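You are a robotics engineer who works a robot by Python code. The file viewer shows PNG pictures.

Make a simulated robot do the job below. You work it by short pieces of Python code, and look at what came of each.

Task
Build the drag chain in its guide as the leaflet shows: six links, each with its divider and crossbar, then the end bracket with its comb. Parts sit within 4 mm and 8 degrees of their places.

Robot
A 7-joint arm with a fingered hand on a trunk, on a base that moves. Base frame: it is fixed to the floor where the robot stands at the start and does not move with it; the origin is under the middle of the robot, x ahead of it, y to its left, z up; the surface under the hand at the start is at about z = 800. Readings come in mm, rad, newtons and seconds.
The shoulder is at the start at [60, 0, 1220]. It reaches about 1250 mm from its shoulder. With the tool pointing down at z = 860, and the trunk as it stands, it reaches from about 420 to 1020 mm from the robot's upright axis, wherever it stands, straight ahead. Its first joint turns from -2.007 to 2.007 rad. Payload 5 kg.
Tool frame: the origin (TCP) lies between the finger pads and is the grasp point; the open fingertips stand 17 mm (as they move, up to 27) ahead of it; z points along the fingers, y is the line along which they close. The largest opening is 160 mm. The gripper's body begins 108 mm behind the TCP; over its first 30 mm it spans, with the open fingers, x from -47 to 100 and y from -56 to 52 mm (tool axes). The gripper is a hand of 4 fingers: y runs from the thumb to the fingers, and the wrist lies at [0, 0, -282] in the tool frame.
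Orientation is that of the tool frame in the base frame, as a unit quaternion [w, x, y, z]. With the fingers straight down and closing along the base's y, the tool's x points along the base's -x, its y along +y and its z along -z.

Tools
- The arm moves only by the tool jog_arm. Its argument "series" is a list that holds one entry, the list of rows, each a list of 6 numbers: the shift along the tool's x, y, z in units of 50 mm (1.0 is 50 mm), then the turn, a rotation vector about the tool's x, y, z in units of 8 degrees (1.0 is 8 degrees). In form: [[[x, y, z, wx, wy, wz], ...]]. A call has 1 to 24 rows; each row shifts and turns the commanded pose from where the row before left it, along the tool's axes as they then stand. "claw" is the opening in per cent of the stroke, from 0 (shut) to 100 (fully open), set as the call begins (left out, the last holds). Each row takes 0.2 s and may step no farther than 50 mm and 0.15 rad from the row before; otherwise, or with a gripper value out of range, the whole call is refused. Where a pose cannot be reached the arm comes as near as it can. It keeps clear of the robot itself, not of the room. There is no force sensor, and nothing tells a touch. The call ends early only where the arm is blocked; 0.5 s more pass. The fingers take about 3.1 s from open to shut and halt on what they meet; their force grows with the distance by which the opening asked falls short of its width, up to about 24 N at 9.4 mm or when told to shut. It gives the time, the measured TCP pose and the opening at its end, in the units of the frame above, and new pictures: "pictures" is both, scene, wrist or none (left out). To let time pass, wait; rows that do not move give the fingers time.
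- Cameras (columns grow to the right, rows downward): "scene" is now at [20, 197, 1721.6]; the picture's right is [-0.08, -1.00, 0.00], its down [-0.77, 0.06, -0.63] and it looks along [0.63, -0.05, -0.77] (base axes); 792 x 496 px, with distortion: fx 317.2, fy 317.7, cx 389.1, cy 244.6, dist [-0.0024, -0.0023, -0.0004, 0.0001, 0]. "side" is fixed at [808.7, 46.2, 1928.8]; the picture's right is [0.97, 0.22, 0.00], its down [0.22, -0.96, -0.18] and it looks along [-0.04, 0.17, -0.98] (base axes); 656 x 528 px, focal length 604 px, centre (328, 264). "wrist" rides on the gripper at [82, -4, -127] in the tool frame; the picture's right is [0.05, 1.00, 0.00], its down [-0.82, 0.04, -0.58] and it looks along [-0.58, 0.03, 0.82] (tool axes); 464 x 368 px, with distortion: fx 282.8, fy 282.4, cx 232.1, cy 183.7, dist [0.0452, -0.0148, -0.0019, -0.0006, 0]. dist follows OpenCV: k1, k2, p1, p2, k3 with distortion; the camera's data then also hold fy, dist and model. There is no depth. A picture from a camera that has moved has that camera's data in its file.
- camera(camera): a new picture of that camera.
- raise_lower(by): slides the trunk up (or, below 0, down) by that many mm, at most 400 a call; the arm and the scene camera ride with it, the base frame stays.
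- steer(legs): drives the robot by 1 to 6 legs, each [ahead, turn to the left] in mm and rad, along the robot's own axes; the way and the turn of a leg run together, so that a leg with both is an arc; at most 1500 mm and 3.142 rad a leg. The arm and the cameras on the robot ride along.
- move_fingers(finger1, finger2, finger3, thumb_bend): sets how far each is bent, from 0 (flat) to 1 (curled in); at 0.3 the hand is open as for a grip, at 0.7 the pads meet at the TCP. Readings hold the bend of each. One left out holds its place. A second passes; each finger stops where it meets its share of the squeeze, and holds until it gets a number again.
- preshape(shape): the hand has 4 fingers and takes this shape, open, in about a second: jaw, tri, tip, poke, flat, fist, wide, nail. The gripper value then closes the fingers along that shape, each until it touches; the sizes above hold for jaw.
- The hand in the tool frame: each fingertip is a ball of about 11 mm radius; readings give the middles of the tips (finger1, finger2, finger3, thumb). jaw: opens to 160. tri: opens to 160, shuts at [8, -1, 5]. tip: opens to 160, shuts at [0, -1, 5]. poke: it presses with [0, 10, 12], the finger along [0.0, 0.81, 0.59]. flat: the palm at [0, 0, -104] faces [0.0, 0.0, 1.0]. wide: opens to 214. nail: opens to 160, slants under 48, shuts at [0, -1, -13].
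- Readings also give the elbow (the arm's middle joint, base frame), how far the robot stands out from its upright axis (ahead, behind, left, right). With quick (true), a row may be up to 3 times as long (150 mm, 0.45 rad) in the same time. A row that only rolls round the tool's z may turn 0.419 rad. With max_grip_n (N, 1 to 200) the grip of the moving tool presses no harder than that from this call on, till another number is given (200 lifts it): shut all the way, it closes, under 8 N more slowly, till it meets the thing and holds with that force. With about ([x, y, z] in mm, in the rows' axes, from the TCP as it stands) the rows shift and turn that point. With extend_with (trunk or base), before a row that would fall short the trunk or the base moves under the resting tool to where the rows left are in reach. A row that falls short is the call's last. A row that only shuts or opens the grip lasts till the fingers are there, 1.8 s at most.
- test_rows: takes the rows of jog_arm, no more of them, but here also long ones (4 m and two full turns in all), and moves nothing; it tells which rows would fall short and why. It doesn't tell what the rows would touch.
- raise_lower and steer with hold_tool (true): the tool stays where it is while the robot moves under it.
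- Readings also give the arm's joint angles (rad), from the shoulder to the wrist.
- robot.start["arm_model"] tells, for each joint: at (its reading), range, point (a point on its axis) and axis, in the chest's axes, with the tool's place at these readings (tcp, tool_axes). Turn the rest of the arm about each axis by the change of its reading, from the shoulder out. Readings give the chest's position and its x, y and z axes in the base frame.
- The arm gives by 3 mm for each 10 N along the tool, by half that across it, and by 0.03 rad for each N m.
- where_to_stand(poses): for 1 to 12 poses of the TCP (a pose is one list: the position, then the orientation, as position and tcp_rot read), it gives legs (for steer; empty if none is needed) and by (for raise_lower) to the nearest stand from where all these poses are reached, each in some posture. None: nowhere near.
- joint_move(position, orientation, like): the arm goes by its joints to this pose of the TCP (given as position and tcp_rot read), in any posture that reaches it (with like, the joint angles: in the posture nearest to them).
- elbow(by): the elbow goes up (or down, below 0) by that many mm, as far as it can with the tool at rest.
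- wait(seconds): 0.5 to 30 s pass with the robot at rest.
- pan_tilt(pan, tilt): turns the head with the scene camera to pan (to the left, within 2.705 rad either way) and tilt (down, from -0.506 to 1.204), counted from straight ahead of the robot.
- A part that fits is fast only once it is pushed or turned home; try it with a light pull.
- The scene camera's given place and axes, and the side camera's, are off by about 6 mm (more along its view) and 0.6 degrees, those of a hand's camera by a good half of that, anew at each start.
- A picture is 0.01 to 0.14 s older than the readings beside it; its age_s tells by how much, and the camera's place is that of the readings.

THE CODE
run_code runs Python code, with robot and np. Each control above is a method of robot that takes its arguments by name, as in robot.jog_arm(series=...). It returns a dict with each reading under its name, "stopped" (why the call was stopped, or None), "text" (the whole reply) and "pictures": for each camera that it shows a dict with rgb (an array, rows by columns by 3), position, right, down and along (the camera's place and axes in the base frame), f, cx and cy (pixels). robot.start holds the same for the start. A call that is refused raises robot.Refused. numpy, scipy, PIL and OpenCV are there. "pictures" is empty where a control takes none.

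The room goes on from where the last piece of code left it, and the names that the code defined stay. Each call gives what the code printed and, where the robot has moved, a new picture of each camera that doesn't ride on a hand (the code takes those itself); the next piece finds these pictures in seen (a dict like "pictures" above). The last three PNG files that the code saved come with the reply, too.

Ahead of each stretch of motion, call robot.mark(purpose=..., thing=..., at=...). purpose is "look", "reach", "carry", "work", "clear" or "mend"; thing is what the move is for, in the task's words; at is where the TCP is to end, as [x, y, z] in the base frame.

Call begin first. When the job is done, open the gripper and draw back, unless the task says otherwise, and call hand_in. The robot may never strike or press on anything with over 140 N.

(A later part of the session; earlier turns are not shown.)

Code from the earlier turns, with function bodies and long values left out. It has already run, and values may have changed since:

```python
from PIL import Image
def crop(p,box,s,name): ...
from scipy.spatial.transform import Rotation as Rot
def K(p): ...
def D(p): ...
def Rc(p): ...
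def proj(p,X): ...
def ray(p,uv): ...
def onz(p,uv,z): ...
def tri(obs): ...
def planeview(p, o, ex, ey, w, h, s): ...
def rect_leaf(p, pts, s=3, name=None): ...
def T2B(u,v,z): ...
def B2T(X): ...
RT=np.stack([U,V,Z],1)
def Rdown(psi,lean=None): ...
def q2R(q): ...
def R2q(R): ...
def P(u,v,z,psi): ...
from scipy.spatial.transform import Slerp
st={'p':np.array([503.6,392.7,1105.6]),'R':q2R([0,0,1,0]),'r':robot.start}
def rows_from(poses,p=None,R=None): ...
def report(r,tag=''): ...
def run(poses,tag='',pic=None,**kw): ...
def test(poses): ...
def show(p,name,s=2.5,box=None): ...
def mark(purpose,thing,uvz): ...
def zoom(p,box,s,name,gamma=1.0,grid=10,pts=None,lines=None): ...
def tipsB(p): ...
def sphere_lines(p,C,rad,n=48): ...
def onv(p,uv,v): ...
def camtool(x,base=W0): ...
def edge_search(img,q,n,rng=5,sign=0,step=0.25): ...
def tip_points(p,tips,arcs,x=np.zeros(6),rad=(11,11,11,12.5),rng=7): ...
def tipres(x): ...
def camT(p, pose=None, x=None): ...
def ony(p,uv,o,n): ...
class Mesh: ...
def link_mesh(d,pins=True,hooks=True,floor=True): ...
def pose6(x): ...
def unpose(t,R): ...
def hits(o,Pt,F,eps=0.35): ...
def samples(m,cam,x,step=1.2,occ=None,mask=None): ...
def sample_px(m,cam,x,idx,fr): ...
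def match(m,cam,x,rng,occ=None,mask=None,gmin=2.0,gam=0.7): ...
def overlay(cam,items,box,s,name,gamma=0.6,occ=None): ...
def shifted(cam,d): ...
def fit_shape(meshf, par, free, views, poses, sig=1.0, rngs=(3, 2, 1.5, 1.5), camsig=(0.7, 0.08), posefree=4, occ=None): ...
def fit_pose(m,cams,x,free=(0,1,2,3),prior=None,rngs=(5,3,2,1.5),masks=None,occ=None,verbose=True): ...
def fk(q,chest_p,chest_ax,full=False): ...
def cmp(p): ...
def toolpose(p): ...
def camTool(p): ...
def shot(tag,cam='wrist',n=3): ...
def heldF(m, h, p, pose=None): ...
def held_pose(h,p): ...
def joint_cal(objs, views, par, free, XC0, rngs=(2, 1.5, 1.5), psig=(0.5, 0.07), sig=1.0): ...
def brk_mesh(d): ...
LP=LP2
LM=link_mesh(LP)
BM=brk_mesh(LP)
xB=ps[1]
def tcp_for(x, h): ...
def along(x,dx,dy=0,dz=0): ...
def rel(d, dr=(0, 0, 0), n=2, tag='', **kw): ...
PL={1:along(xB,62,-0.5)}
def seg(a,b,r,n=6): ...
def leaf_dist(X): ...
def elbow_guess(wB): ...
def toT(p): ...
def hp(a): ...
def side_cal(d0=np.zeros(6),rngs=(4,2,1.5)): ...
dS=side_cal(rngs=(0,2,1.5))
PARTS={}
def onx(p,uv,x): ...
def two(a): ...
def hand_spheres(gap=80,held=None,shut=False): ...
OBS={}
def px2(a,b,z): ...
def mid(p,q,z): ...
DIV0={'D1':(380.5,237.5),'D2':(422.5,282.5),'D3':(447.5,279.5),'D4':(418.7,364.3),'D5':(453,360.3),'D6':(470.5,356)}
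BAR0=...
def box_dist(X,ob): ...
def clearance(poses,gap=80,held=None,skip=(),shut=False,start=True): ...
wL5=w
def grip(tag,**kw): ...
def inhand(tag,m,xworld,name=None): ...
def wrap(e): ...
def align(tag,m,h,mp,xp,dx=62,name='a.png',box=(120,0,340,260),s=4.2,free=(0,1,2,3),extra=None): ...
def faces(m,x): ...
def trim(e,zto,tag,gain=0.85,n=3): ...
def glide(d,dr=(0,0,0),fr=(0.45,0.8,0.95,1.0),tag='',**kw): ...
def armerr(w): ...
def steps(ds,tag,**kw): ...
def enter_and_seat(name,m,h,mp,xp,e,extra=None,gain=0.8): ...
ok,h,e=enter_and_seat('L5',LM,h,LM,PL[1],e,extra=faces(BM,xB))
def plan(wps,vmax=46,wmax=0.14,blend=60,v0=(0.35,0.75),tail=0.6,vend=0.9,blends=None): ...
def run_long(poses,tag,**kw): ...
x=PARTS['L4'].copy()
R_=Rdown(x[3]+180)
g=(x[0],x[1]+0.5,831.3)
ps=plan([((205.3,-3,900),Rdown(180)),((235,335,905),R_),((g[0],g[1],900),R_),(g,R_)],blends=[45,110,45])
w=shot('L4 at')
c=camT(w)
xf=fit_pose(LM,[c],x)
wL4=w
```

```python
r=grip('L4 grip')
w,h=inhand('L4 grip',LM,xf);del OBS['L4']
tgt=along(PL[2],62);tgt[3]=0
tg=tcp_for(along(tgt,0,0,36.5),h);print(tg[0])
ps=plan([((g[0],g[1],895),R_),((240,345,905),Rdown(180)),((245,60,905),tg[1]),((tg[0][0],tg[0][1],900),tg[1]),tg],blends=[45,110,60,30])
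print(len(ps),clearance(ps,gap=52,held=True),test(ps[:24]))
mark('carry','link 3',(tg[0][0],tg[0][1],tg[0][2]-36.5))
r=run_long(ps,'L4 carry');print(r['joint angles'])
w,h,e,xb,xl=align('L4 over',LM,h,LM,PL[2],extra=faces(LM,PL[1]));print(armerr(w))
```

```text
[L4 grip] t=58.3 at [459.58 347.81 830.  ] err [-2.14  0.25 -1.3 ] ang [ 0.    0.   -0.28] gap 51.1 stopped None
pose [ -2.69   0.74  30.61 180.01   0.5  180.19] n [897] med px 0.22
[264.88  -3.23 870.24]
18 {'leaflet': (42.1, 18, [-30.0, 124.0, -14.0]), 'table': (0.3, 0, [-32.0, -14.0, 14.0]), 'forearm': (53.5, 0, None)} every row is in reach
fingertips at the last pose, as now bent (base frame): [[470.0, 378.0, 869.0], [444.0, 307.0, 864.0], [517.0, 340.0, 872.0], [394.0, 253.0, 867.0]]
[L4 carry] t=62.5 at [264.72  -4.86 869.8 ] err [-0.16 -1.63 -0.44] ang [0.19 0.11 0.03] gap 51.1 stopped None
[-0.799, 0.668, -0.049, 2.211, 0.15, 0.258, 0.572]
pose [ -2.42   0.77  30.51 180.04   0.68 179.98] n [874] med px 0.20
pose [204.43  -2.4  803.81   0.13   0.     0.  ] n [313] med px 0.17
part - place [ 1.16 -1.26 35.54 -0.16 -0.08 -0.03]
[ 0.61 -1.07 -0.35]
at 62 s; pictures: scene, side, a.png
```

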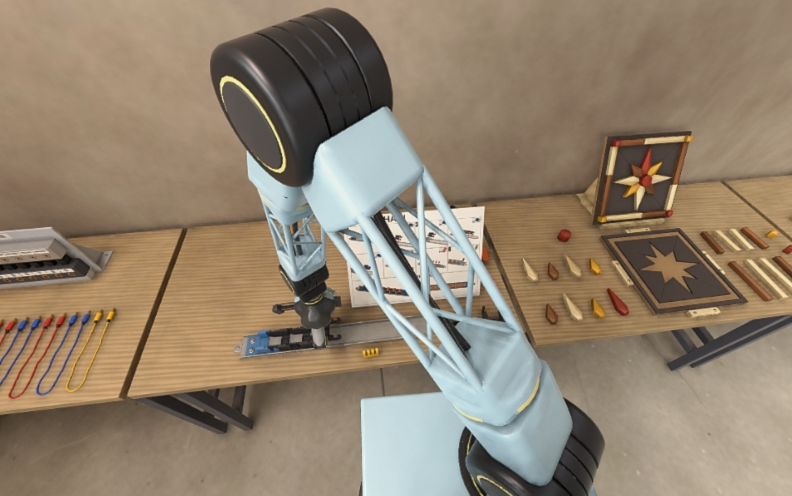

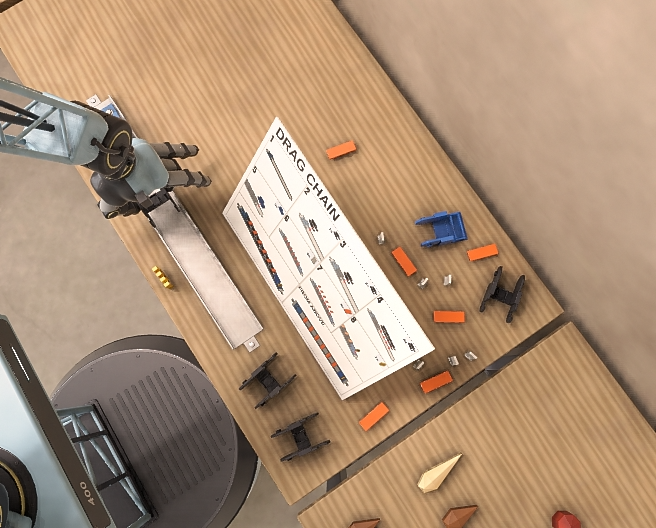

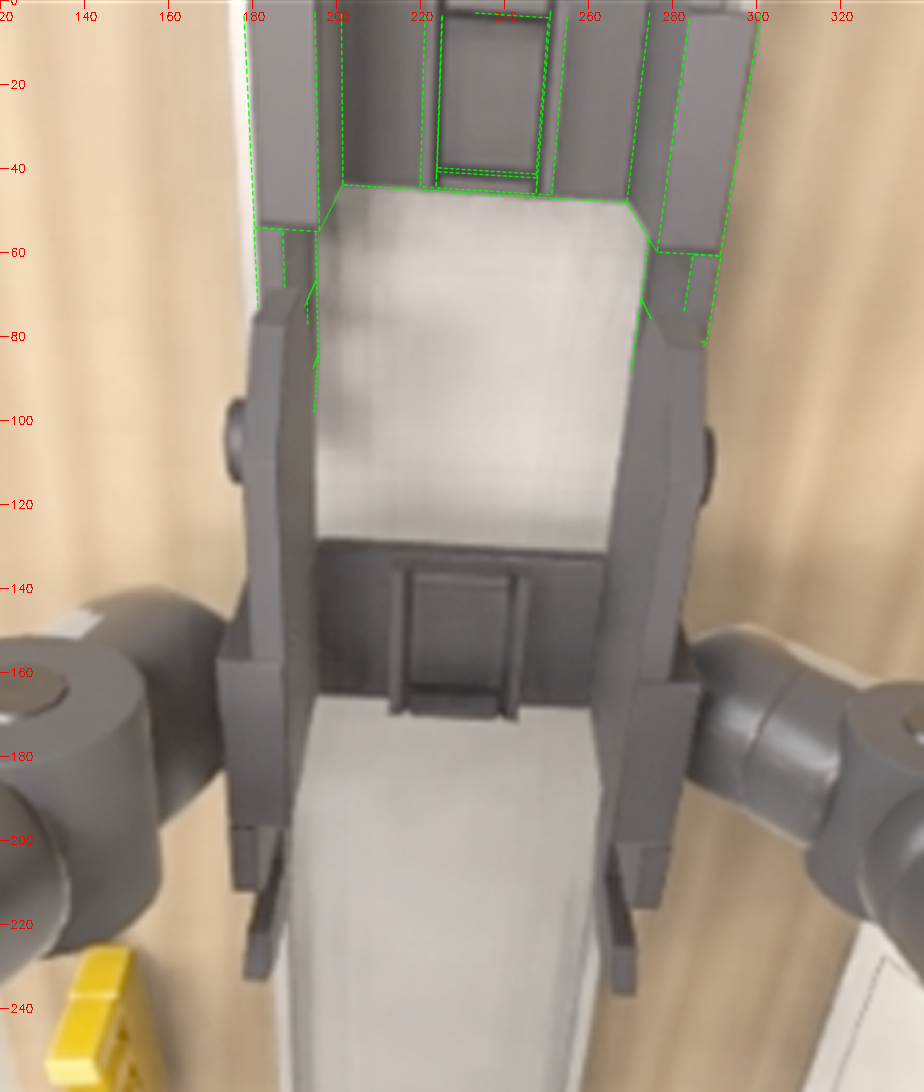

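```python
def place_link(name,thing,m,h,prev,extra,e,w,first=True):
    ae=armerr(w) if first else np.zeros(3)
    for it in range(3):
        yp=e[1]-31*np.radians(e[3])
        if not(first and it==0) and abs(yp)<0.55 and abs(e[0])<1.5: break
        k=0.6 if(first and it==0) else 0
        glide((-(e[0]-k*ae[0])*0.9,-(yp-k*ae[1])*0.85,min(0,33.6-e[2]) if it==0 else min(0,33.0-e[2])),dr=(0,0,-e[3]*0.6),tag=name+' trim')
        w,h,e,xb,xl=align(name+' trim',m,h,LM,prev,extra=extra);print('arm',armerr(w))
    else:
        yp=e[1]-31*np.radians(e[3])
        if abs(yp)>0.7: return False,h,e
    mark('work',thing,B2T(st['p'])-[0,0,e[2]])
    return enter_and_seat(name,m,h,LM,prev,e,extra=extra)
def release_link(name,thing,m,prev,extra,claw=47):
    mark('clear',thing,B2T(st['p'])+[0,0,60])
    r=steps([(0,0,1.2)]*5,name+' open',claw=claw)
    w=shot(name+' open');c=camT(w)
    x2=fit_pose(m,[c],along(prev,62),occ=faces(LM,prev));x1=fit_pose(LM,[c],prev,occ=np.vstack([faces(m,x2),extra]),prior=[3,3,2,0.3,1,1]);print('rel',x2-along(x1,62));show(w,'b.png',2);return x2,x1
ok,h,e=place_link('L4','link 3',LM,h,PL[2],faces(LM,PL[1]),e,w);print(ok)
if ok: x3,x2=release_link('L4','link 3',LM,PL[2],faces(LM,PL[1]))
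```

```text
[L4 trim] t=63.4 at [266.26  -3.   867.5 ] err [ 2.1  -0.22 -0.79] ang [ 0.19  0.11 -0.07] gap 51.1 stopped None
pose [ -2.45   0.79  30.55 180.04   0.76 180.01] n [886] med px 0.19
pose [205.1   -2.11 803.02   0.2    0.     0.  ] n [316] med px 0.16
part - place [ 0.53 -0.81 33.63 -0.22 -0.21 -0.01]
arm [ 1.31 -0.7  -1.07]
[L4 trim] t=64.2 at [265.84  -2.98 867.2 ] err [ 2.15 -0.8  -0.46] ang [ 0.19  0.11 -0.2 ] gap 51.1 stopped None
pose [ -2.44   0.79  30.54 180.04   0.76 180.01] n [882] med px 0.19
pose [204.56  -2.18 803.05   0.25   0.     0.  ] n [343] med px 0.15
part - place [ 0.15 -0.83 33.27 -0.28 -0.17 -0.02]
arm [ 0.89 -1.32 -0.78]
[L4 trim] t=65.2 at [262.83  -1.97 867.2 ] err [-0.73 -0.36 -0.19] ang [0.3  0.16 0.1 ] gap 51.1 stopped None
pose [ -2.48   0.77  30.58 180.05   0.78 179.98] n [879] med px 0.21
pose [204.4   -1.8  802.84  -0.     0.     0.  ] n [407] med px 0.21
part - place [-1.2   0.52 33.9   0.41 -0.19 -0.02]
arm [-0.5  -0.47 -0.05]
[L4 enter] t=66.6 at [263.47  -1.64 855.9 ] err [-1.04  0.2  -0.6 ] ang [0.3  0.16 0.1 ] gap 51.1 stopped None
pose [ -2.5    0.8   30.61 180.05   0.68 180.04] n [880] med px 0.20
pose [204.28  -2.29 803.14   0.09   0.     0.  ] n [352] med px 0.22
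part - place [-0.79  0.51 22.43  0.37 -0.11  0.02]
[L4 seat] t=68.3 at [263.18  -2.05 832.7 ] err [-1.97 -0.21  1.13] ang [0.19 0.12 0.1 ] gap 51.1 stopped None
pose [ -2.79   0.76  30.62 180.05   1.28 180.07] n [839] med px 0.20
pose [203.89  -1.71 802.8    0.03   0.     0.  ] n [384] med px 0.20
part - place [ 0.32  0.27 -0.5   0.38 -0.73 -0.01]
True
[L4 open] t=69.7 at [262.97  -1.83 832.9 ] err [-2.17  0.01  0.13] ang [0.3  0.16 0.1 ] gap 75.0 stopped None
pose [266.21  -1.43 802.25   0.36   0.     0.  ] n [815] med px 0.20
pose [204.01  -1.78 802.72   0.09   0.     0.  ] n [431] med px 0.22
rel [ 0.2   0.25 -0.47  0.27  0.    0.  ]
at 70 s; pictures: scene, side, a.png, b.png
```

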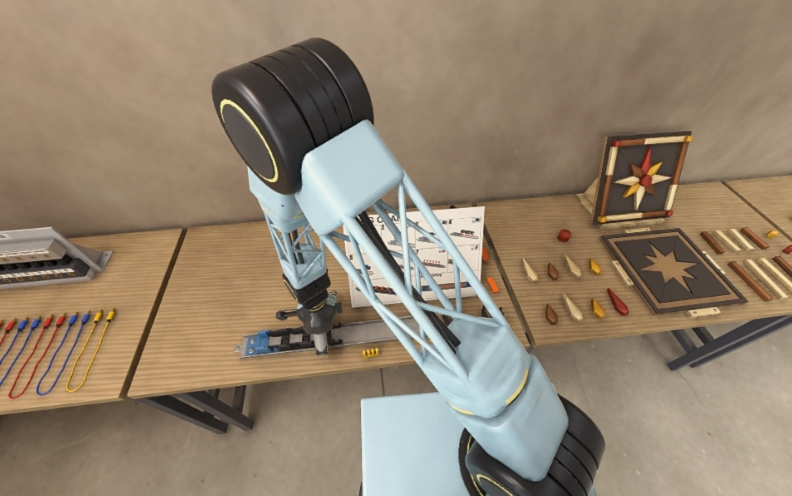

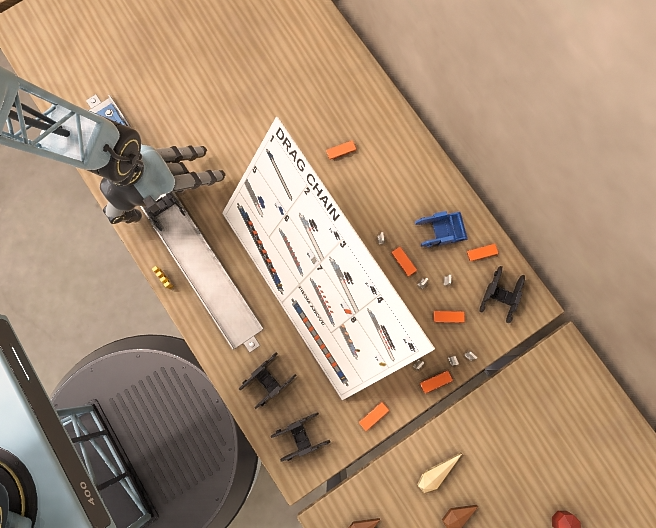

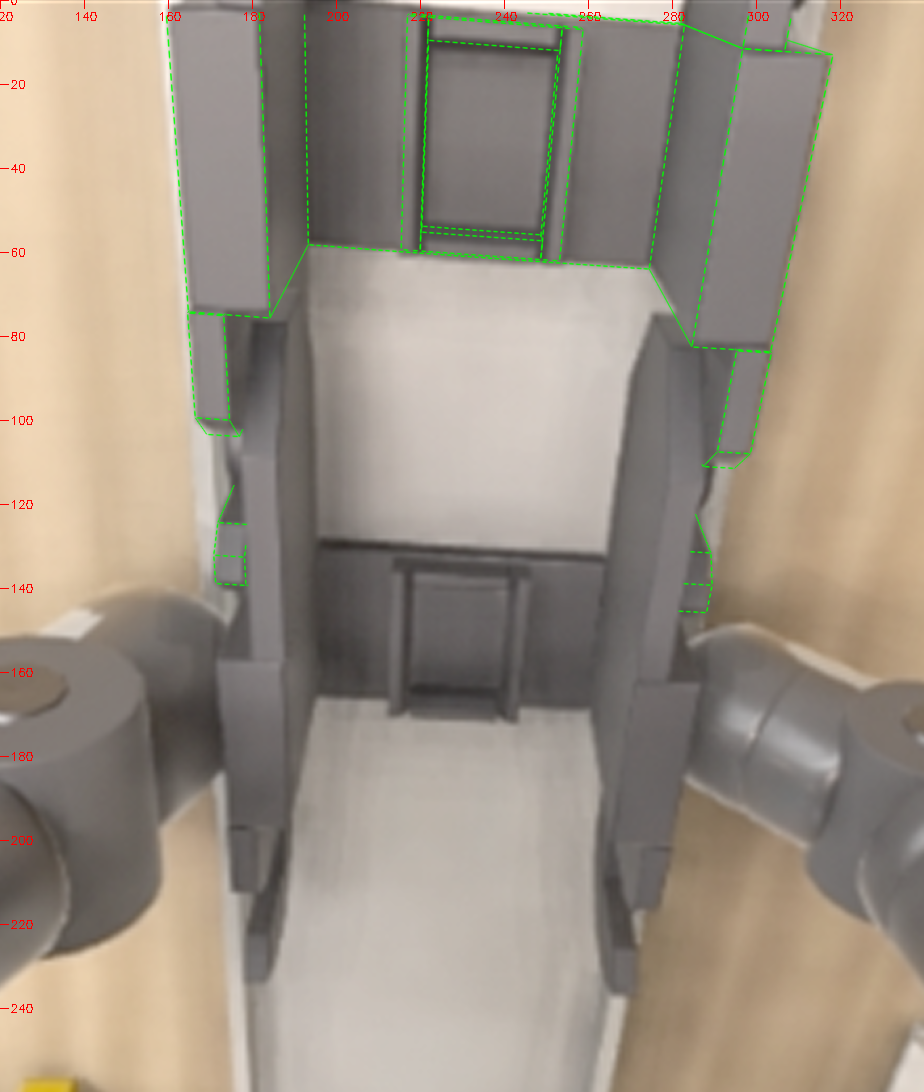

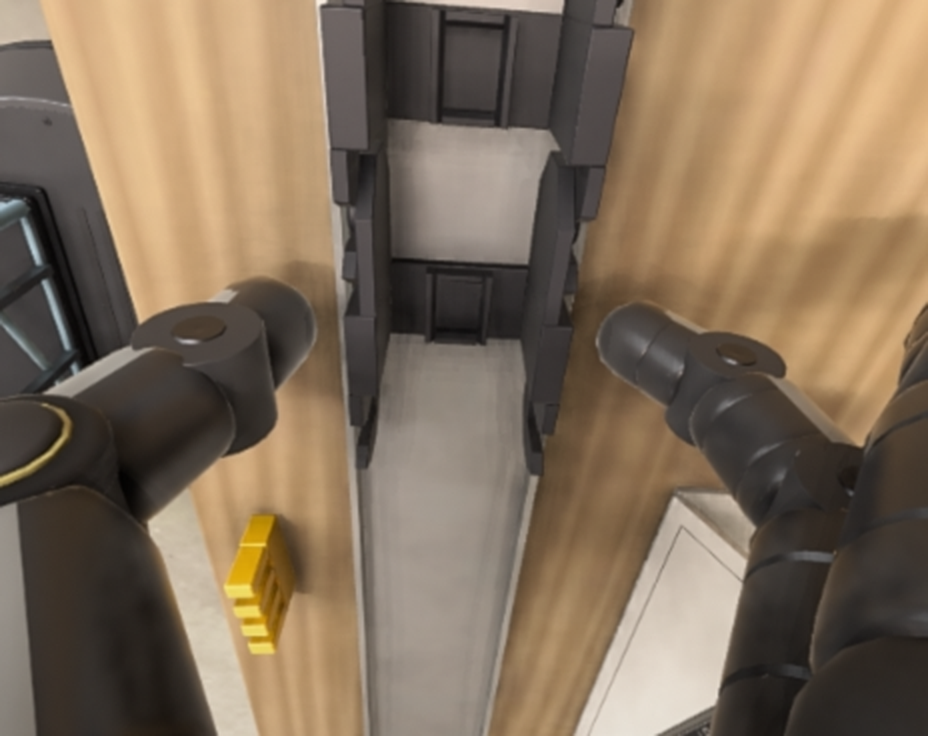

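```python
PL[3]=np.array([266.9,-1.8,803.0,0.3,0,0]);PL[2]=np.array([204.7,-2.2,803.0,0.05,0,0])
zoom(wL4,(150,235,365,368),6,'a.png',0.75)
S1=shot('side now','side',6)
S0m=toT(S1);SCn=shifted(S0m,dS)
i1=zoom(SCn,(365,220,465,300),8,None,1.3);i2=zoom(SCn,(400,335,500,400),8,None,1.3)
Image.fromarray(np.vstack([i1,i2])).save('b.png')
zoom(wL5,(0,0,130,145),7,'c.png',0.8);
```

```text
at 70 s; pictures: a.png, b.png, c.png
```

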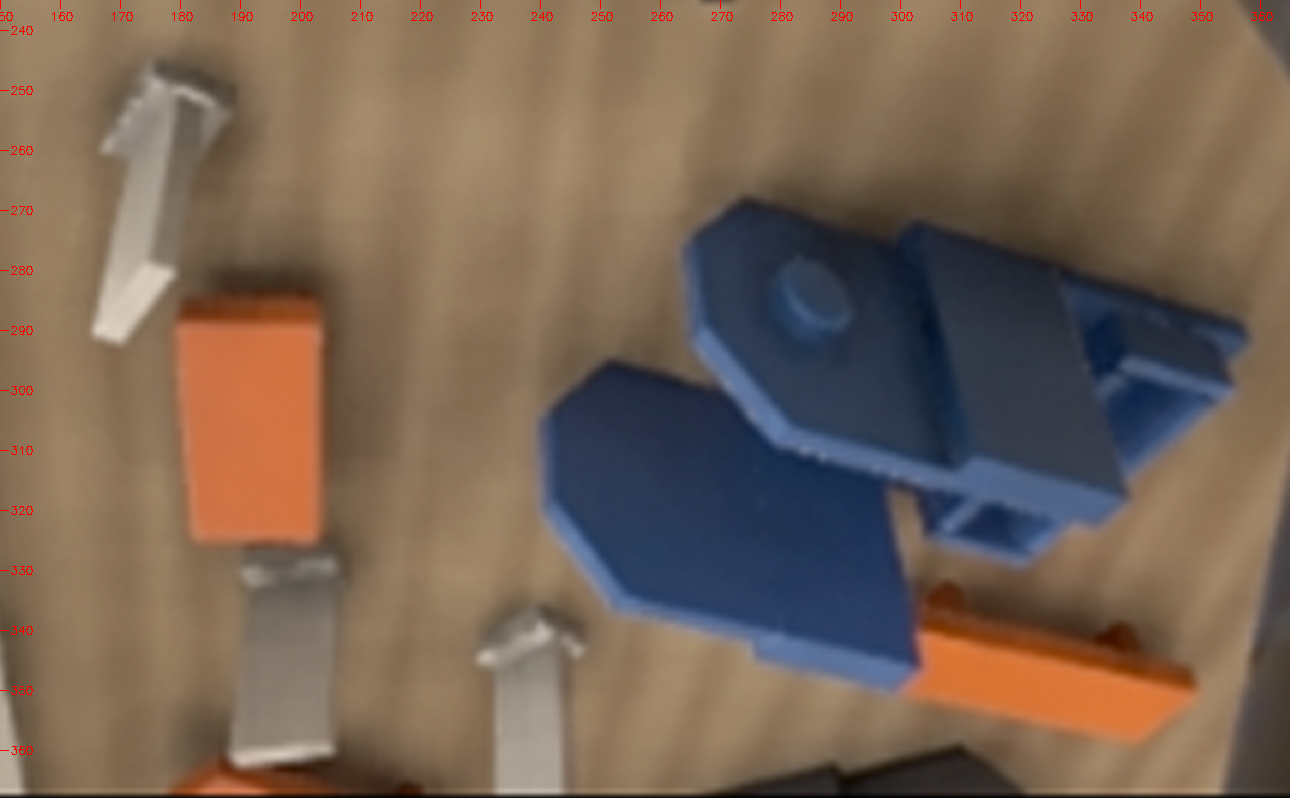

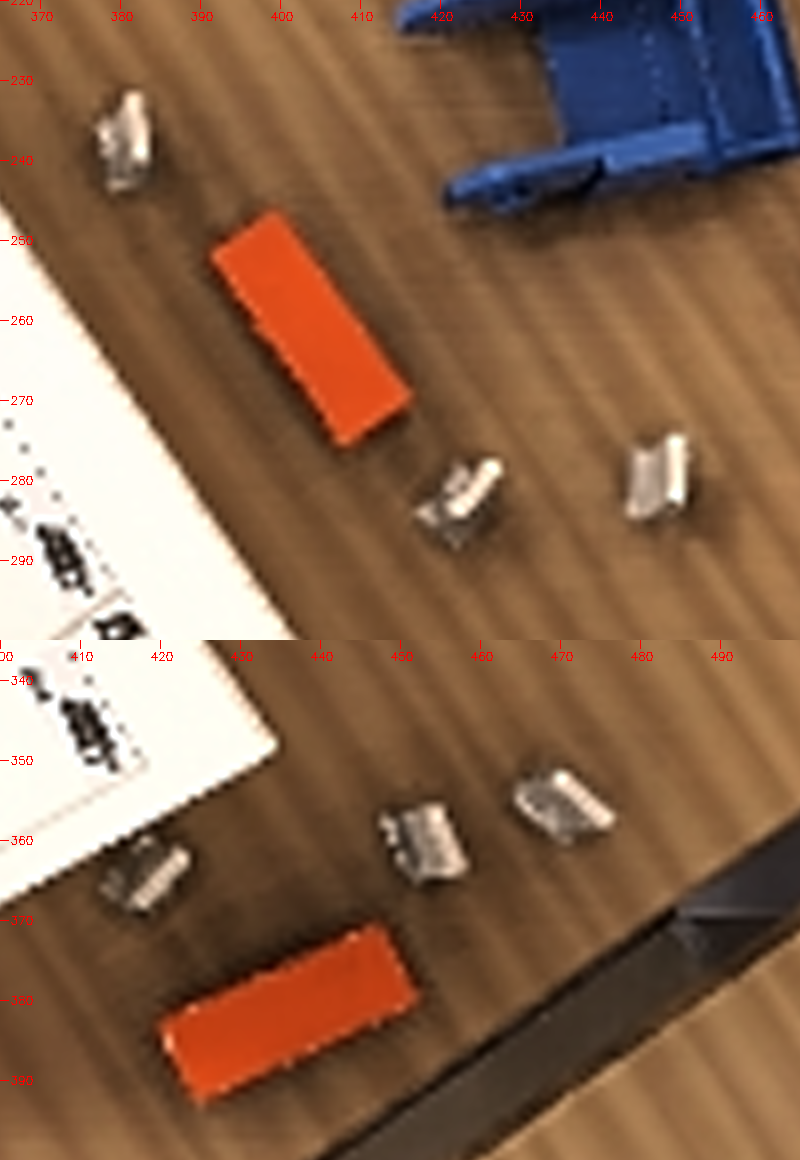

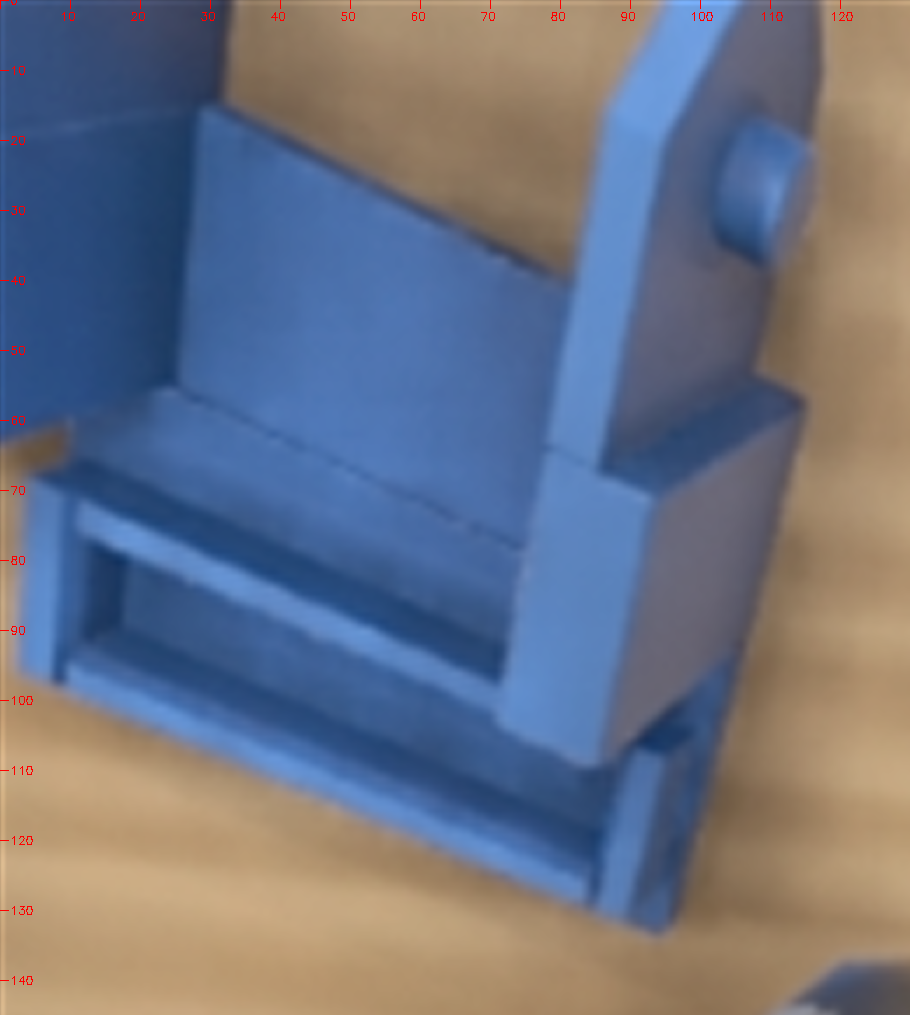

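```python
DP=dict(l=8,w=6,f=3,t=2.3,h=32,lp=8)
def div_mesh(d):
    m=Mesh();m.box(-d['l'],d['l'],-d['w'],d['w'],0,d['f'],w=0.6);m.box(-d['lp'],d['lp'],-d['t'],d['t'],d['f'],d['h']);return m.done()
cL4=camT(wL4);cL5=camT(wL5)
print('D1 top',tri([(cL4,(177,279.5)),(SCn,(381.5,232.3))]),tri([(cL4,(167.8,291.3)),(SCn,(382.7,240.3))]))
print('D2 top',tri([(cL4,(205.3,359.8)),(SCn,(427,278))]),tri([(cL4,(188.5,361.3)),(SCn,(421,284.3))]))
print('B2',onz(cL4,[(179.5,288.5),(203.5,288),(203,325.5),(182,325.5)],808))
print('B2 side',onz(SCn,[(391.3,251.8),(399.5,246.3),(416.3,270),(408,275.7)],808))
tops={'D1':((381.3,231.7),(382.8,240.7)),'D2':((427.3,277.7),(420.7,284.6)),'D3':((449.9,274.4),(449.3,283.2)),'D4':((423.2,361.2),(416.7,368.2)),'D5':((454.5,355.7),(458,364)),'D6':((469.7,351.7),(476.3,358))}
for k,(a,b) in tops.items(): PARTS[k]=mid(a,b,832);print(k,PARTS[k],np.linalg.norm(px2(*a,832)-px2(*b,832)))
DM=div_mesh(DP)
overlay(cL4,[(DM,PARTS[k],(0,255,0)) for k in('D1','D2','D3')],(150,235,265,368),8,'a.png',0.75);
```

```text
D1 top (array([552.57, 314.75, 830.11]), [0.38876376105514865, 0.17331497484529343]) (array([566.36, 307.56, 830.37]), [0.03758560932138769, 0.0416113464843397])
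D2 top (array([670.49, 334.56, 830.9 ]), [0.09877536467946708, 0.07952704685059357]) (array([673.88, 318.68, 830.91]), [0.2282560393141007, 0.146478691246578])
B2 [[595.36 311.11 808.  ]
 [593.88 331.54 808.  ]
 [653.5  330.68 808.  ]
 [654.19 310.4  808.  ]]
B2 side [[590.9  312.68 808.  ]
 [590.9  331.72 808.  ]
 [645.97 331.68 808.  ]
 [646.1  312.4  808.  ]]
D1 [559.45 310.69 799.8  -25.62   0.     0.  ] 17.378558910814004
D2 [672.2  326.23 799.8  -78.26   0.     0.  ] 17.916946113492543
D3 [695.02 367.86 799.8  -39.84   0.     0.  ] 16.4779804582874
D4 [791.61 231.86 799.8  -78.06   0.     0.  ] 17.273447484200943
D5 [821.12 291.02 799.8  -12.7    0.     0.  ] 15.842052096433267
D6 [830.81 321.28 799.8   11.48   0.     0.  ] 16.02339371529899
at 70 s; pictures: a.png
```

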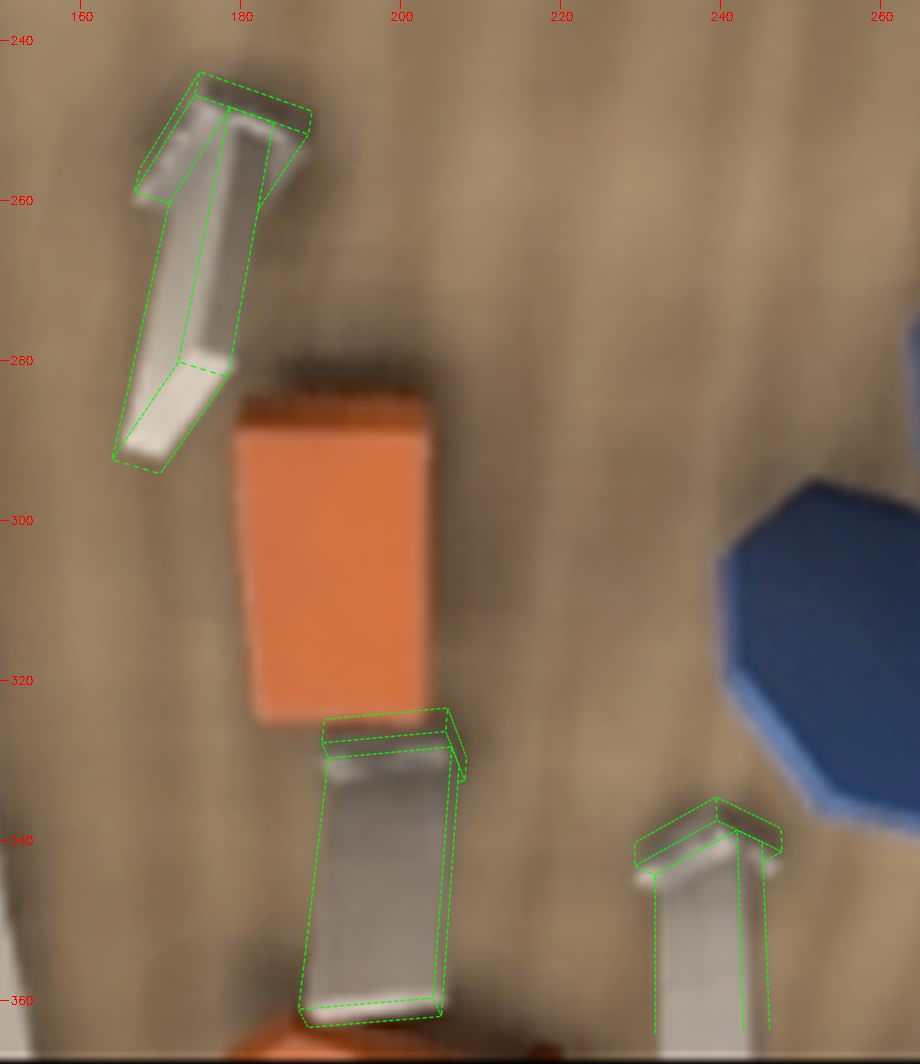

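```python
DP.update(t=2.0,h=31);DM=div_mesh(DP)
EP=dict(LP);EP.update(ex=37,q0=18,q1=36,qt=2.5,qy=26,qys=3.2,qz=11,qzs=11.5)
def end_mesh(d):
    m=link_mesh(d,hooks=False,floor=False);m.E=list(m.E);m.F=list(m.F);m.W=list(m.W);g=type('o',(),d)
    m.box(-g.hb,g.hb,-g.yi,g.yi,0,g.fz);m.box(g.hb,g.ex,-g.yo,g.yo,0,g.fz,w=0.7)
    yy=g.qy-g.qys
    m.box(g.q0,g.q0+g.qt,-yy,yy,g.fz,g.qz,w=0.6);m.box(g.q1-g.qt,g.q1,-yy,yy,g.fz,g.qz,w=0.6)
    for s in(1,-1): m.box(g.q0,g.q1,s*yy,s*g.qy,g.fz,g.qzs,w=0.6)
    return m.done()
EM=end_mesh(EP);xE=OBS['E'][0].copy();xE=along(xE,5)
xE=fit_pose(EM,[SCn],xE,free=(0,1,3));xE=fit_pose(EM,[SCn,cL4,cL5],xE,free=(0,1,3))
EP,ps,dv=fit_shape(end_mesh,EP,['ex','q0','q1','qt','qy','qys','qz','qzs'],[(cL4,0,None),(cL5,0,None),(SCn,0,None)],[xE],sig=2,rngs=(4,3,2,1.5));xE=ps[0];EM=end_mesh(EP)
print({k:round(float(EP[k]),2) for k in ['ex','q0','q1','qt','qy','qys','qz','qzs']},xE,dv)
i1=overlay(shifted(cL5,dv[1]),[(EM,xE,(0,255,0))],(0,0,130,145),5.5,None,0.8);i2=overlay(shifted(cL4,dv[0]),[(EM,xE,(0,255,0))],(235,240,365,385),5.5,None,0.6)
Image.fromarray(np.hstack([i1,i2])).save('a.png')
PARTS['E']=xE;OBS['E']=(along(xE,-5),(43,28),36)
for k in DIV0: OBS[k]=(PARTS[k],(8,3),31)
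for k in BAR0: OBS[k]=(OBS[k][0],(28,10),11)
x=PARTS['L6']
for shut in(False,True): print(clearance([(T2B(x[0],x[1],831.5),Rdown(x[3]))],gap=75,skip=['L6'],shut=shut,start=False))
for k in('L2','L3','E'):
    x=PARTS[k];print(k,clearance([(T2B(x[0],x[1],831.5),Rdown(x[3]))],gap=75,skip=[k,'L6']+(['L3'] if k=='L2' else []),shut=True,start=False))
```

```text
pose [608.19 416.52 799.8   68.28   0.     0.  ] n [769] med px 0.19
pose [608.04 415.76 799.8   68.07   0.     0.  ] n [764, 589, 490] med px 0.27
{'ex': 39.28, 'q0': 18.61, 'q1': 37.13, 'qt': 2.26, 'qy': 26.58, 'qys': 3.05, 'qz': 12.87, 'qzs': 12.14} [609.36 416.44 798.41  68.12   0.     0.  ] [[-0.8  -0.69 -0.3   0.24  0.01  0.03]
 [ 1.95  0.44  0.36  0.17  0.33 -0.01]
 [ 0.07  0.11 -0.04 -0.03 -0.05 -0.05]]
{'leaflet': (142.1, 0, [0.0, 0.0, -229.0]), 'table': (14.5, 0, [0.0, -50.0, 4.0]), 'forearm': (92.6, 0, None), 'E': (11.8, 0, [-30.0, 124.0, -14.0]), 'D2': (9.5, 0, [30.0, 124.0, -14.0]), 'D3': (14.6, 0, [30.0, 124.0, -14.0])}
{'leaflet': (142.1, 0, [0.0, 0.0, -229.0]), 'table': (14.5, 0, [0.0, -50.0, 4.0]), 'forearm': (92.6, 0, None), 'E': (11.8, 0, [-30.0, 124.0, -14.0]), 'D2': (9.5, 0, [30.0, 124.0, -14.0]), 'D3': (-1.6, 0, [30.0, 92.0, 5.0]), 'B3': (11.4, 0, [-30.0, 92.0, 5.0])}
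L2 {'leaflet': (53.7, 0, [30.0, 92.0, 5.0]), 'table': (14.5, 0, [0.0, -50.0, 4.0]), 'forearm': (185.4, 0, None)}
L3 {'leaflet': (82.4, 0, [84.0, -4.0, -135.0]), 'table': (14.5, 0, [0.0, -50.0, 4.0]), 'forearm': (189.9, 0, None), 'L2': (22.8, 0, [0.0, -54.0, -20.0])}
E {'leaflet': (121.5, 0, [0.0, 0.0, -229.0]), 'wall': (7.1, 0, [84.0, -4.0, -135.0]), 'table': (14.5, 0, [0.0, -50.0, 4.0]), 'forearm': (89.4, 0, None), 'D2': (10.6, 0, [-30.0, 92.0, 5.0]), 'D3': (3.2, 0, [-30.0, 92.0, 5.0]), 'B3': (17.5, 0, [30.0, 92.0, 5.0])}
at 70 s; pictures: a.png
```

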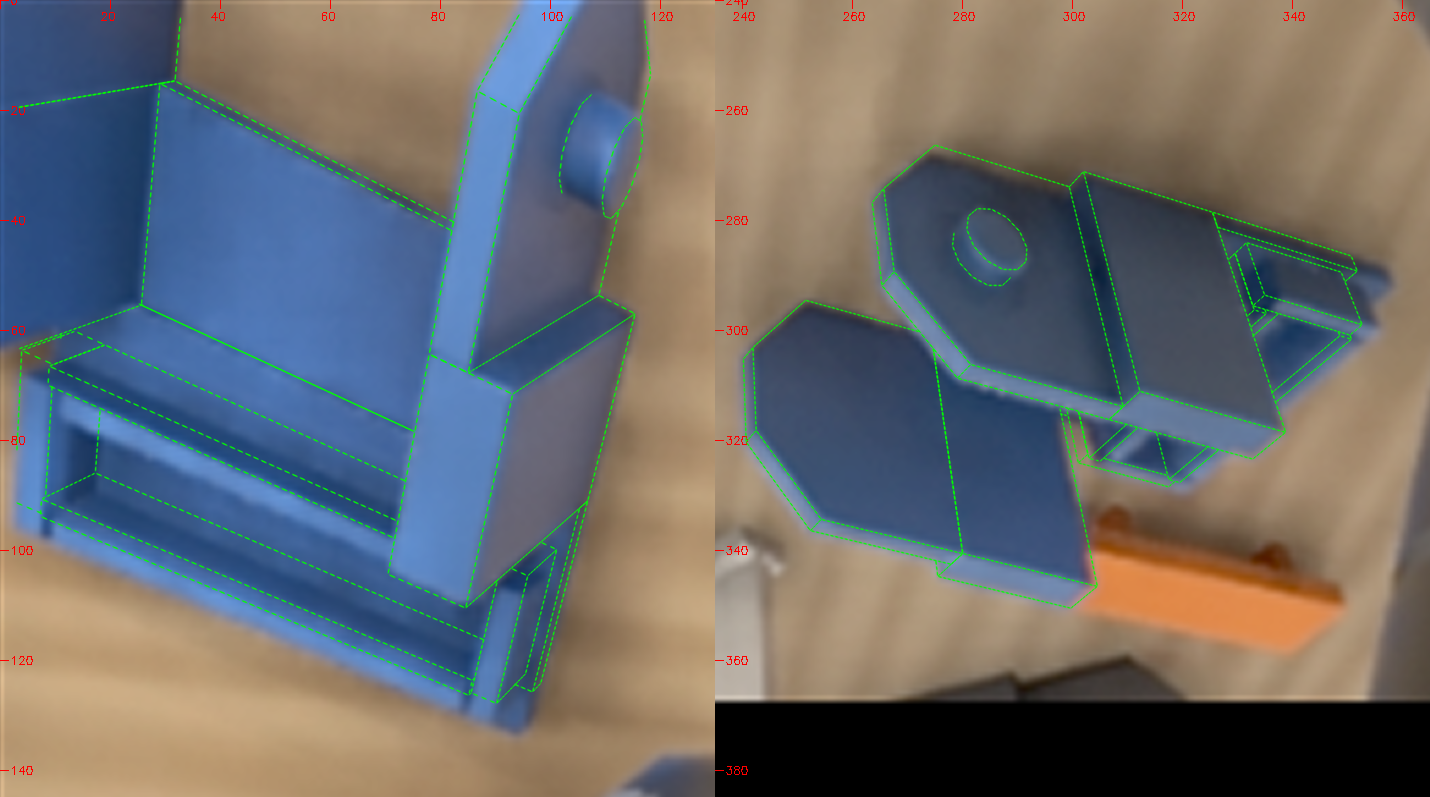

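```python
def longtest(wps):
    # wps: (table pos, psi) with psi unwrapped; long rows of at most 90 degrees
    poses=[(T2B(*p),Rdown(a)) for p,a in wps];return test(poses)
cur=B2T(st['p'])
print(longtest([((266,-3,950),200),((500,200,1120),280),((772,437,831),303.4),((600,200,1120),330),((329,-3,833),360)]))
print(longtest([((266,-3,950),200),((500,0,950),280),((329,-3,833),360),((500,-10,900),410),((660.5,-13.5,831),457.7)]))
print(longtest([((266,-3,950),200),((500,0,950),280),((391,-3,833),360),((600,-10,900),410),((776,-18,831),439.4)]))
print(longtest([((266,-3,950),200),((500,0,950),280),((453,-3,833),360),((600,200,1120),400),((609,416,831),428)]))
print(st['r']['joint angles'],st['r'].get("joints allow a turn about the tool's z of"))
```

```text
every row is in reach
fingertips at the last pose, as now bent (base frame): [[407.0, 130.0, 843.0], [434.0, 203.0, 827.0], [362.0, 169.0, 845.0], [501.0, 274.0, 829.0]]
every row is in reach
fingertips at the last pose, as now bent (base frame): [[816.0, -42.0, 841.0], [741.0, -25.0, 825.0], [783.0, -92.0, 843.0], [661.0, 32.0, 827.0]]
would fall short: row 5 (row 5: joint 7 at its end (1 is at the shoulder); short by 94.0 mm and 0.262 rad; another posture of the arm reaches the last pose; with extend_with the robot looks for a place from which the rows are in reach)
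fingertips at the last pose, as now bent (base frame): [[877.0, -158.0, 840.0], [811.0, -118.0, 825.0], [830.0, -196.0, 842.0], [753.0, -39.0, 827.0]]
would fall short: row 5 (row 5: joint 7 at its end (1 is at the shoulder); short by 257.0 mm and 0.349 rad; another posture of the arm reaches the last pose; with extend_with the robot looks for a place from which the rows are in reach)
fingertips at the last pose, as now bent (base frame): [[1035.0, 256.0, 841.0], [978.0, 308.0, 825.0], [982.0, 228.0, 843.0], [937.0, 397.0, 827.0]]
[-0.785, 0.747, -0.033, 2.189, 0.152, 0.202, 0.56] [3.491, -4.887]
at 70 s; pictures: scene, side
```

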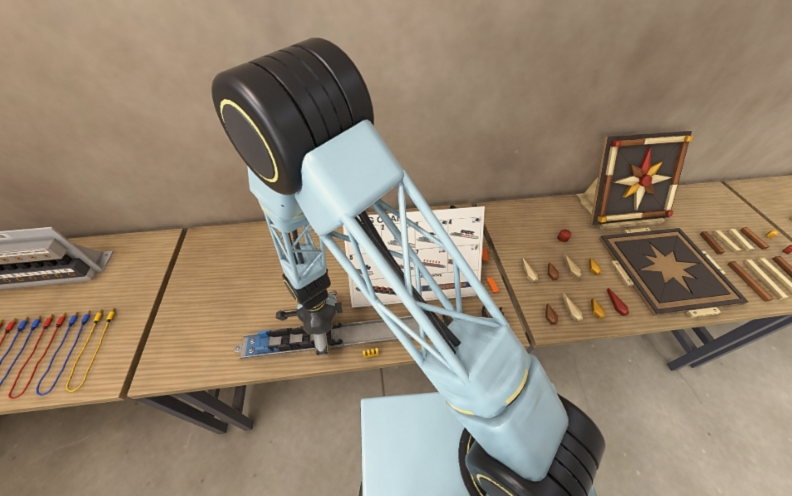

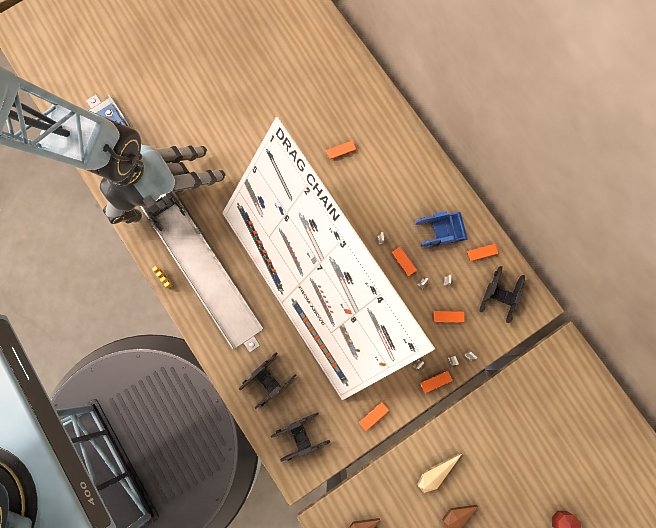

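```python
def hand_spheres(gap=80,held=None,shut=False):
    g=gap/2;S=[]
    S+=seg((0,0,-150),(0,0,-282),56,6)+seg((50,0,-170),(84,-4,-135),22,3)
    tj=(0,-(0.4*gap+24.5),-20);t2=(0,-(0.17*gap+55),-58);fj=(0,0.38*gap+35,-15);f2=(0,0.2*gap+53,-55)
    S+=seg((0,-g-12.5,4),tj,13,4)+seg(tj,t2,15,4)+seg(t2,(0,-40,-135),18,5)
    S+=seg((0,g+10.5,6),fj,11,4)+seg(fj,f2,12,4)+seg(f2,(0,45,-108),14,4)
    for x in(-30,30):
        if st.get('tuck'): S+=seg((x,57,6),(x,70,-15),11,4)+seg((x,70,-15),(x,72,-55),12,4)+seg((x,72,-55),(x,45,-108),14,4)
        else:
            S+=seg((x,124,-14),(x,45,-108),11.5,12)
            if shut: S+=seg((x,92,5),(x,80,-55),11.5,6)
    if held=='link' or held is True: S+=[np.r_[x,y,14,17] for x in(-32,0,32) for y in(-14,14)]
    return np.array(S)
OBS['chain']=(np.array([170,-2.5,799.8,0,0,0]),(145,33),39)
xc=px2(162,277,810);OBS['comb']=(np.r_[xc[:2],799.8,8,0,0],(24,7),28)
x=PARTS['L2'];R_=Rdown(x[3]+180);g=(x[0]+0.3,x[1],831.3)
ps=plan([((265,-3,905),Rdown(180)),((440,-25,925),Rdown(235)),((g[0],g[1],905),R_),(g,R_)],blends=[45,80,45])
print(len(ps),clearance(ps,gap=75,skip=['L2']),test(ps[:24]))
```

```text
20 {'leaflet': (38.8, 5, [-30.0, 124.0, -14.0]), 'table': (14.3, 20, [0.0, -50.0, 4.0]), 'forearm': (185.3, 20, None), 'L3': (23.1, 20, [0.0, -54.0, -20.0]), 'chain': (3.4, 0, [0.0, -50.0, 4.0])} every row is in reach
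fingertips at the last pose, as now bent (base frame): [[587.0, 47.0, 841.0], [663.0, 31.0, 825.0], [620.0, 98.0, 843.0], [742.0, -26.0, 827.0]]
at 70 s; pictures: scene, side
```

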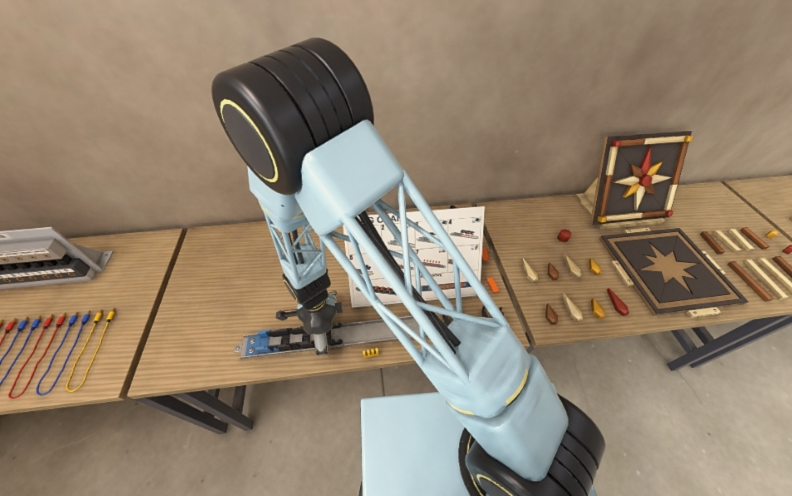

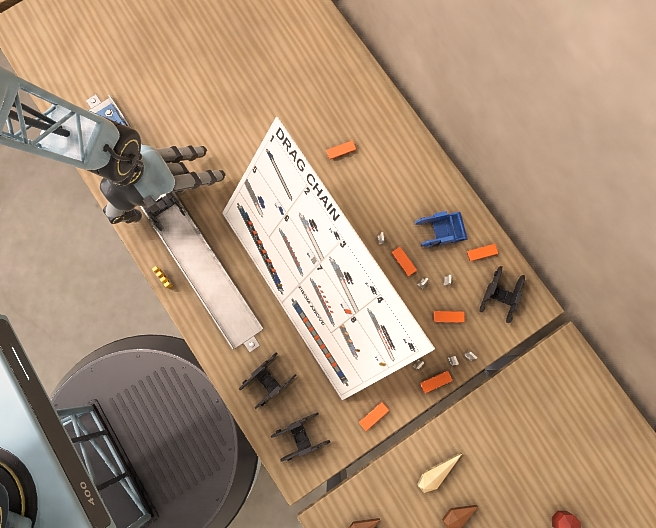

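```python
mark('reach','link 4',g)
r=run_long(ps,'L2 reach');print(r['joint angles'])
w=shot('L2 at');print(armerr(w));c=camT(w);xf=fit_pose(LM,[c],x);d=xf[:3]-B2T(toolpose(w)[0]);print('link from TCP',d)
if np.abs(d[:2]).max()<4:
    r=robot.move_fingers(finger1=0.46,finger2=0.7,finger3=0.46,thumb_bend=0.7);report(r,'L2 grip');print(r['text'])
    w,h=inhand('L2 grip',LM,xf);show(w,'a.png')
```

```text
[L2 reach] t=74.1 at [658.04 -12.39 831.8 ] err [-2.8   1.15  0.5 ] ang [0.08 0.22 0.07] gap 75.2 stopped None
[0.056, 0.696, -0.066, 2.492, -0.757, -0.065, -1.1]
[-2.34 -0.22  0.13]
pose [658.73 -13.19 799.32  97.39   0.     0.  ] n [884] med px 0.20
link from TCP [  0.23   0.57 -32.1 ]
[L2 grip] t=75.4 at [660.92 -15.31 831.4 ] err [ 0.08 -1.77  0.1 ] ang [0.08 0.22 0.07] gap 117.6 stopped None
time: 75.4
position: [701.2, 0.8, 831.4]
tcp_rot: [0.0, -0.458, 0.889, 0.002]
finger_gap: 117.6
shape: fingers
bend: [0.21, 0.52, 0.3, 0.66]
fingertips: [[30.1, 101.0, 3.0], [-0.1, 44.7, 10.9], [-30.3, 90.1, 6.0], [-0.2, -28.0, 8.3]]
joint angles: [0.065, 0.693, -0.061, 2.494, -0.759, -0.063, -1.101]
elbow: [671.8, 0.3, 1575.5]
trunk travel left (down, up): [-575.0, 415.0]
robot x, y, heading: [363.1, -267.9, 0.772]
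stands out: [510.0, 310.0, 350.0, 350.0]
chest position: [359.7, -267.3, 1219.5]
chest axes: [[0.7152, 0.6989, 0.0001], [-0.6989, 0.7152, 0.0], [-0.0001, 0.0, 1.0]]
head pan, tilt: [-0.082, 0.883]
pose [  -1.05    0.81   33.62 -179.65   -1.58  176.64] n [568] med px 0.20
at 75 s; pictures: scene, side, a.png
```

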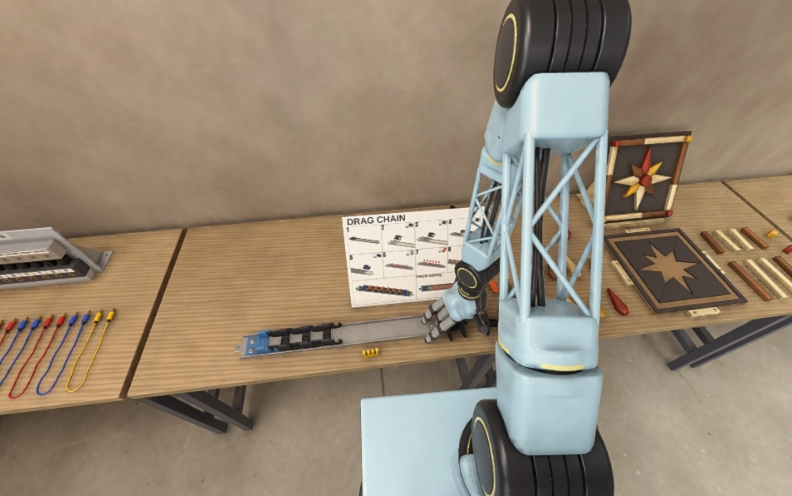

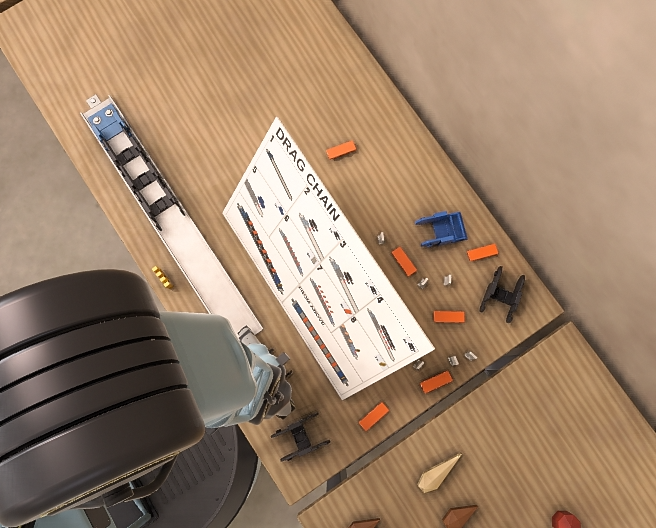

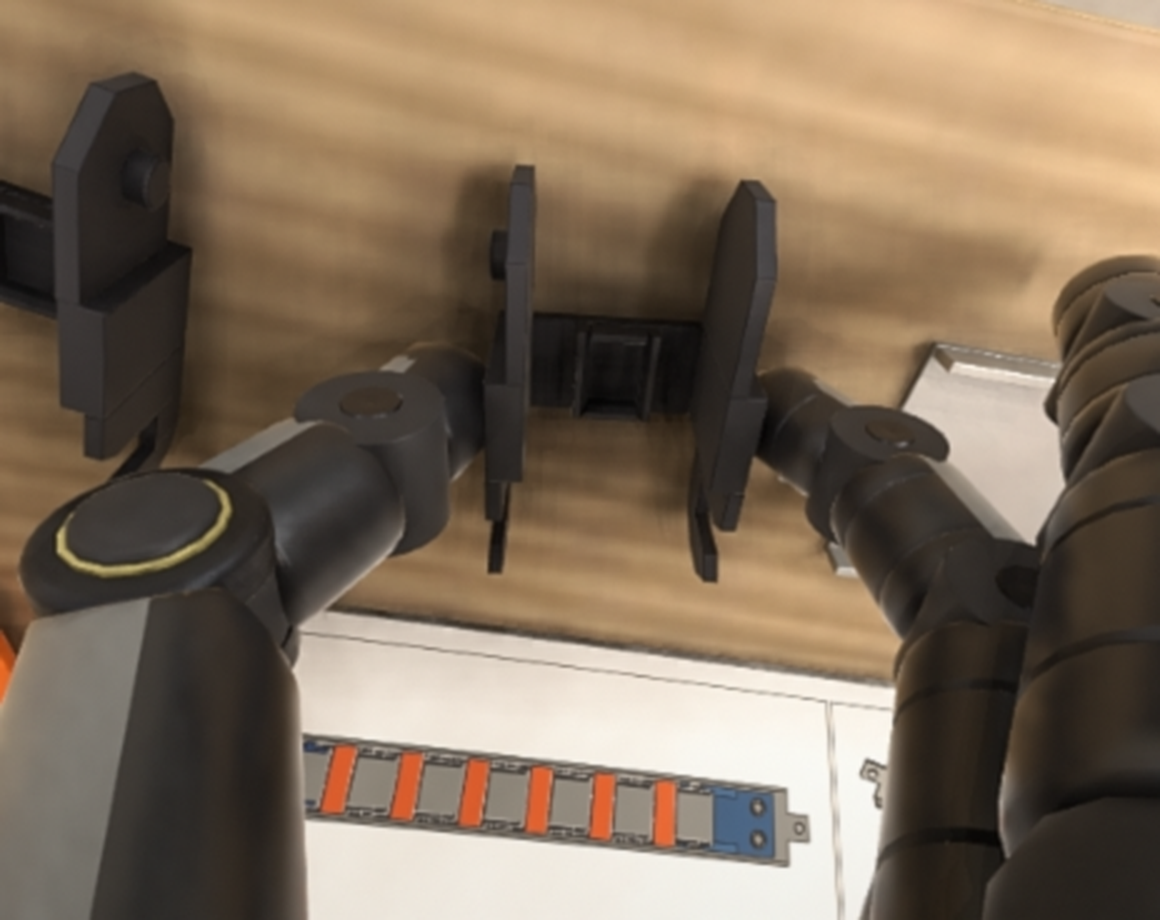

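```python
def tips_now():
    r=robot.test_rows(series=[[[0,0,0,0,0,0]]]);T=np.array(r['fingertips at the last pose, as now bent (base frame)']);return (T-st['p'])@st['R']
print(tips_now())
w=shot('L2 grip b');h=fit_pose(LM,[camTool(w)],[-0.5,8,33,180,0,180],free=range(6),rngs=(8,5,3,2,1.5))
overlay(camTool(w),[(LM,h,(0,255,0))],(100,40,440,290),3.2,'a.png',0.7);print(held_pose(h,w))
```

```text
[[ 29.99 101.91   3.3 ]
 [ -0.13  46.01  11.3 ]
 [-29.76  90.54   6.3 ]
 [  0.55 -27.     8.3 ]]
pose [  0.72   9.93  29.39 179.82   0.28 181.51] n [537] med px 0.24
[650.44 -17.33 802.77  97.83  -0.43   1.7 ]
at 75 s; pictures: scene, side, a.png
```

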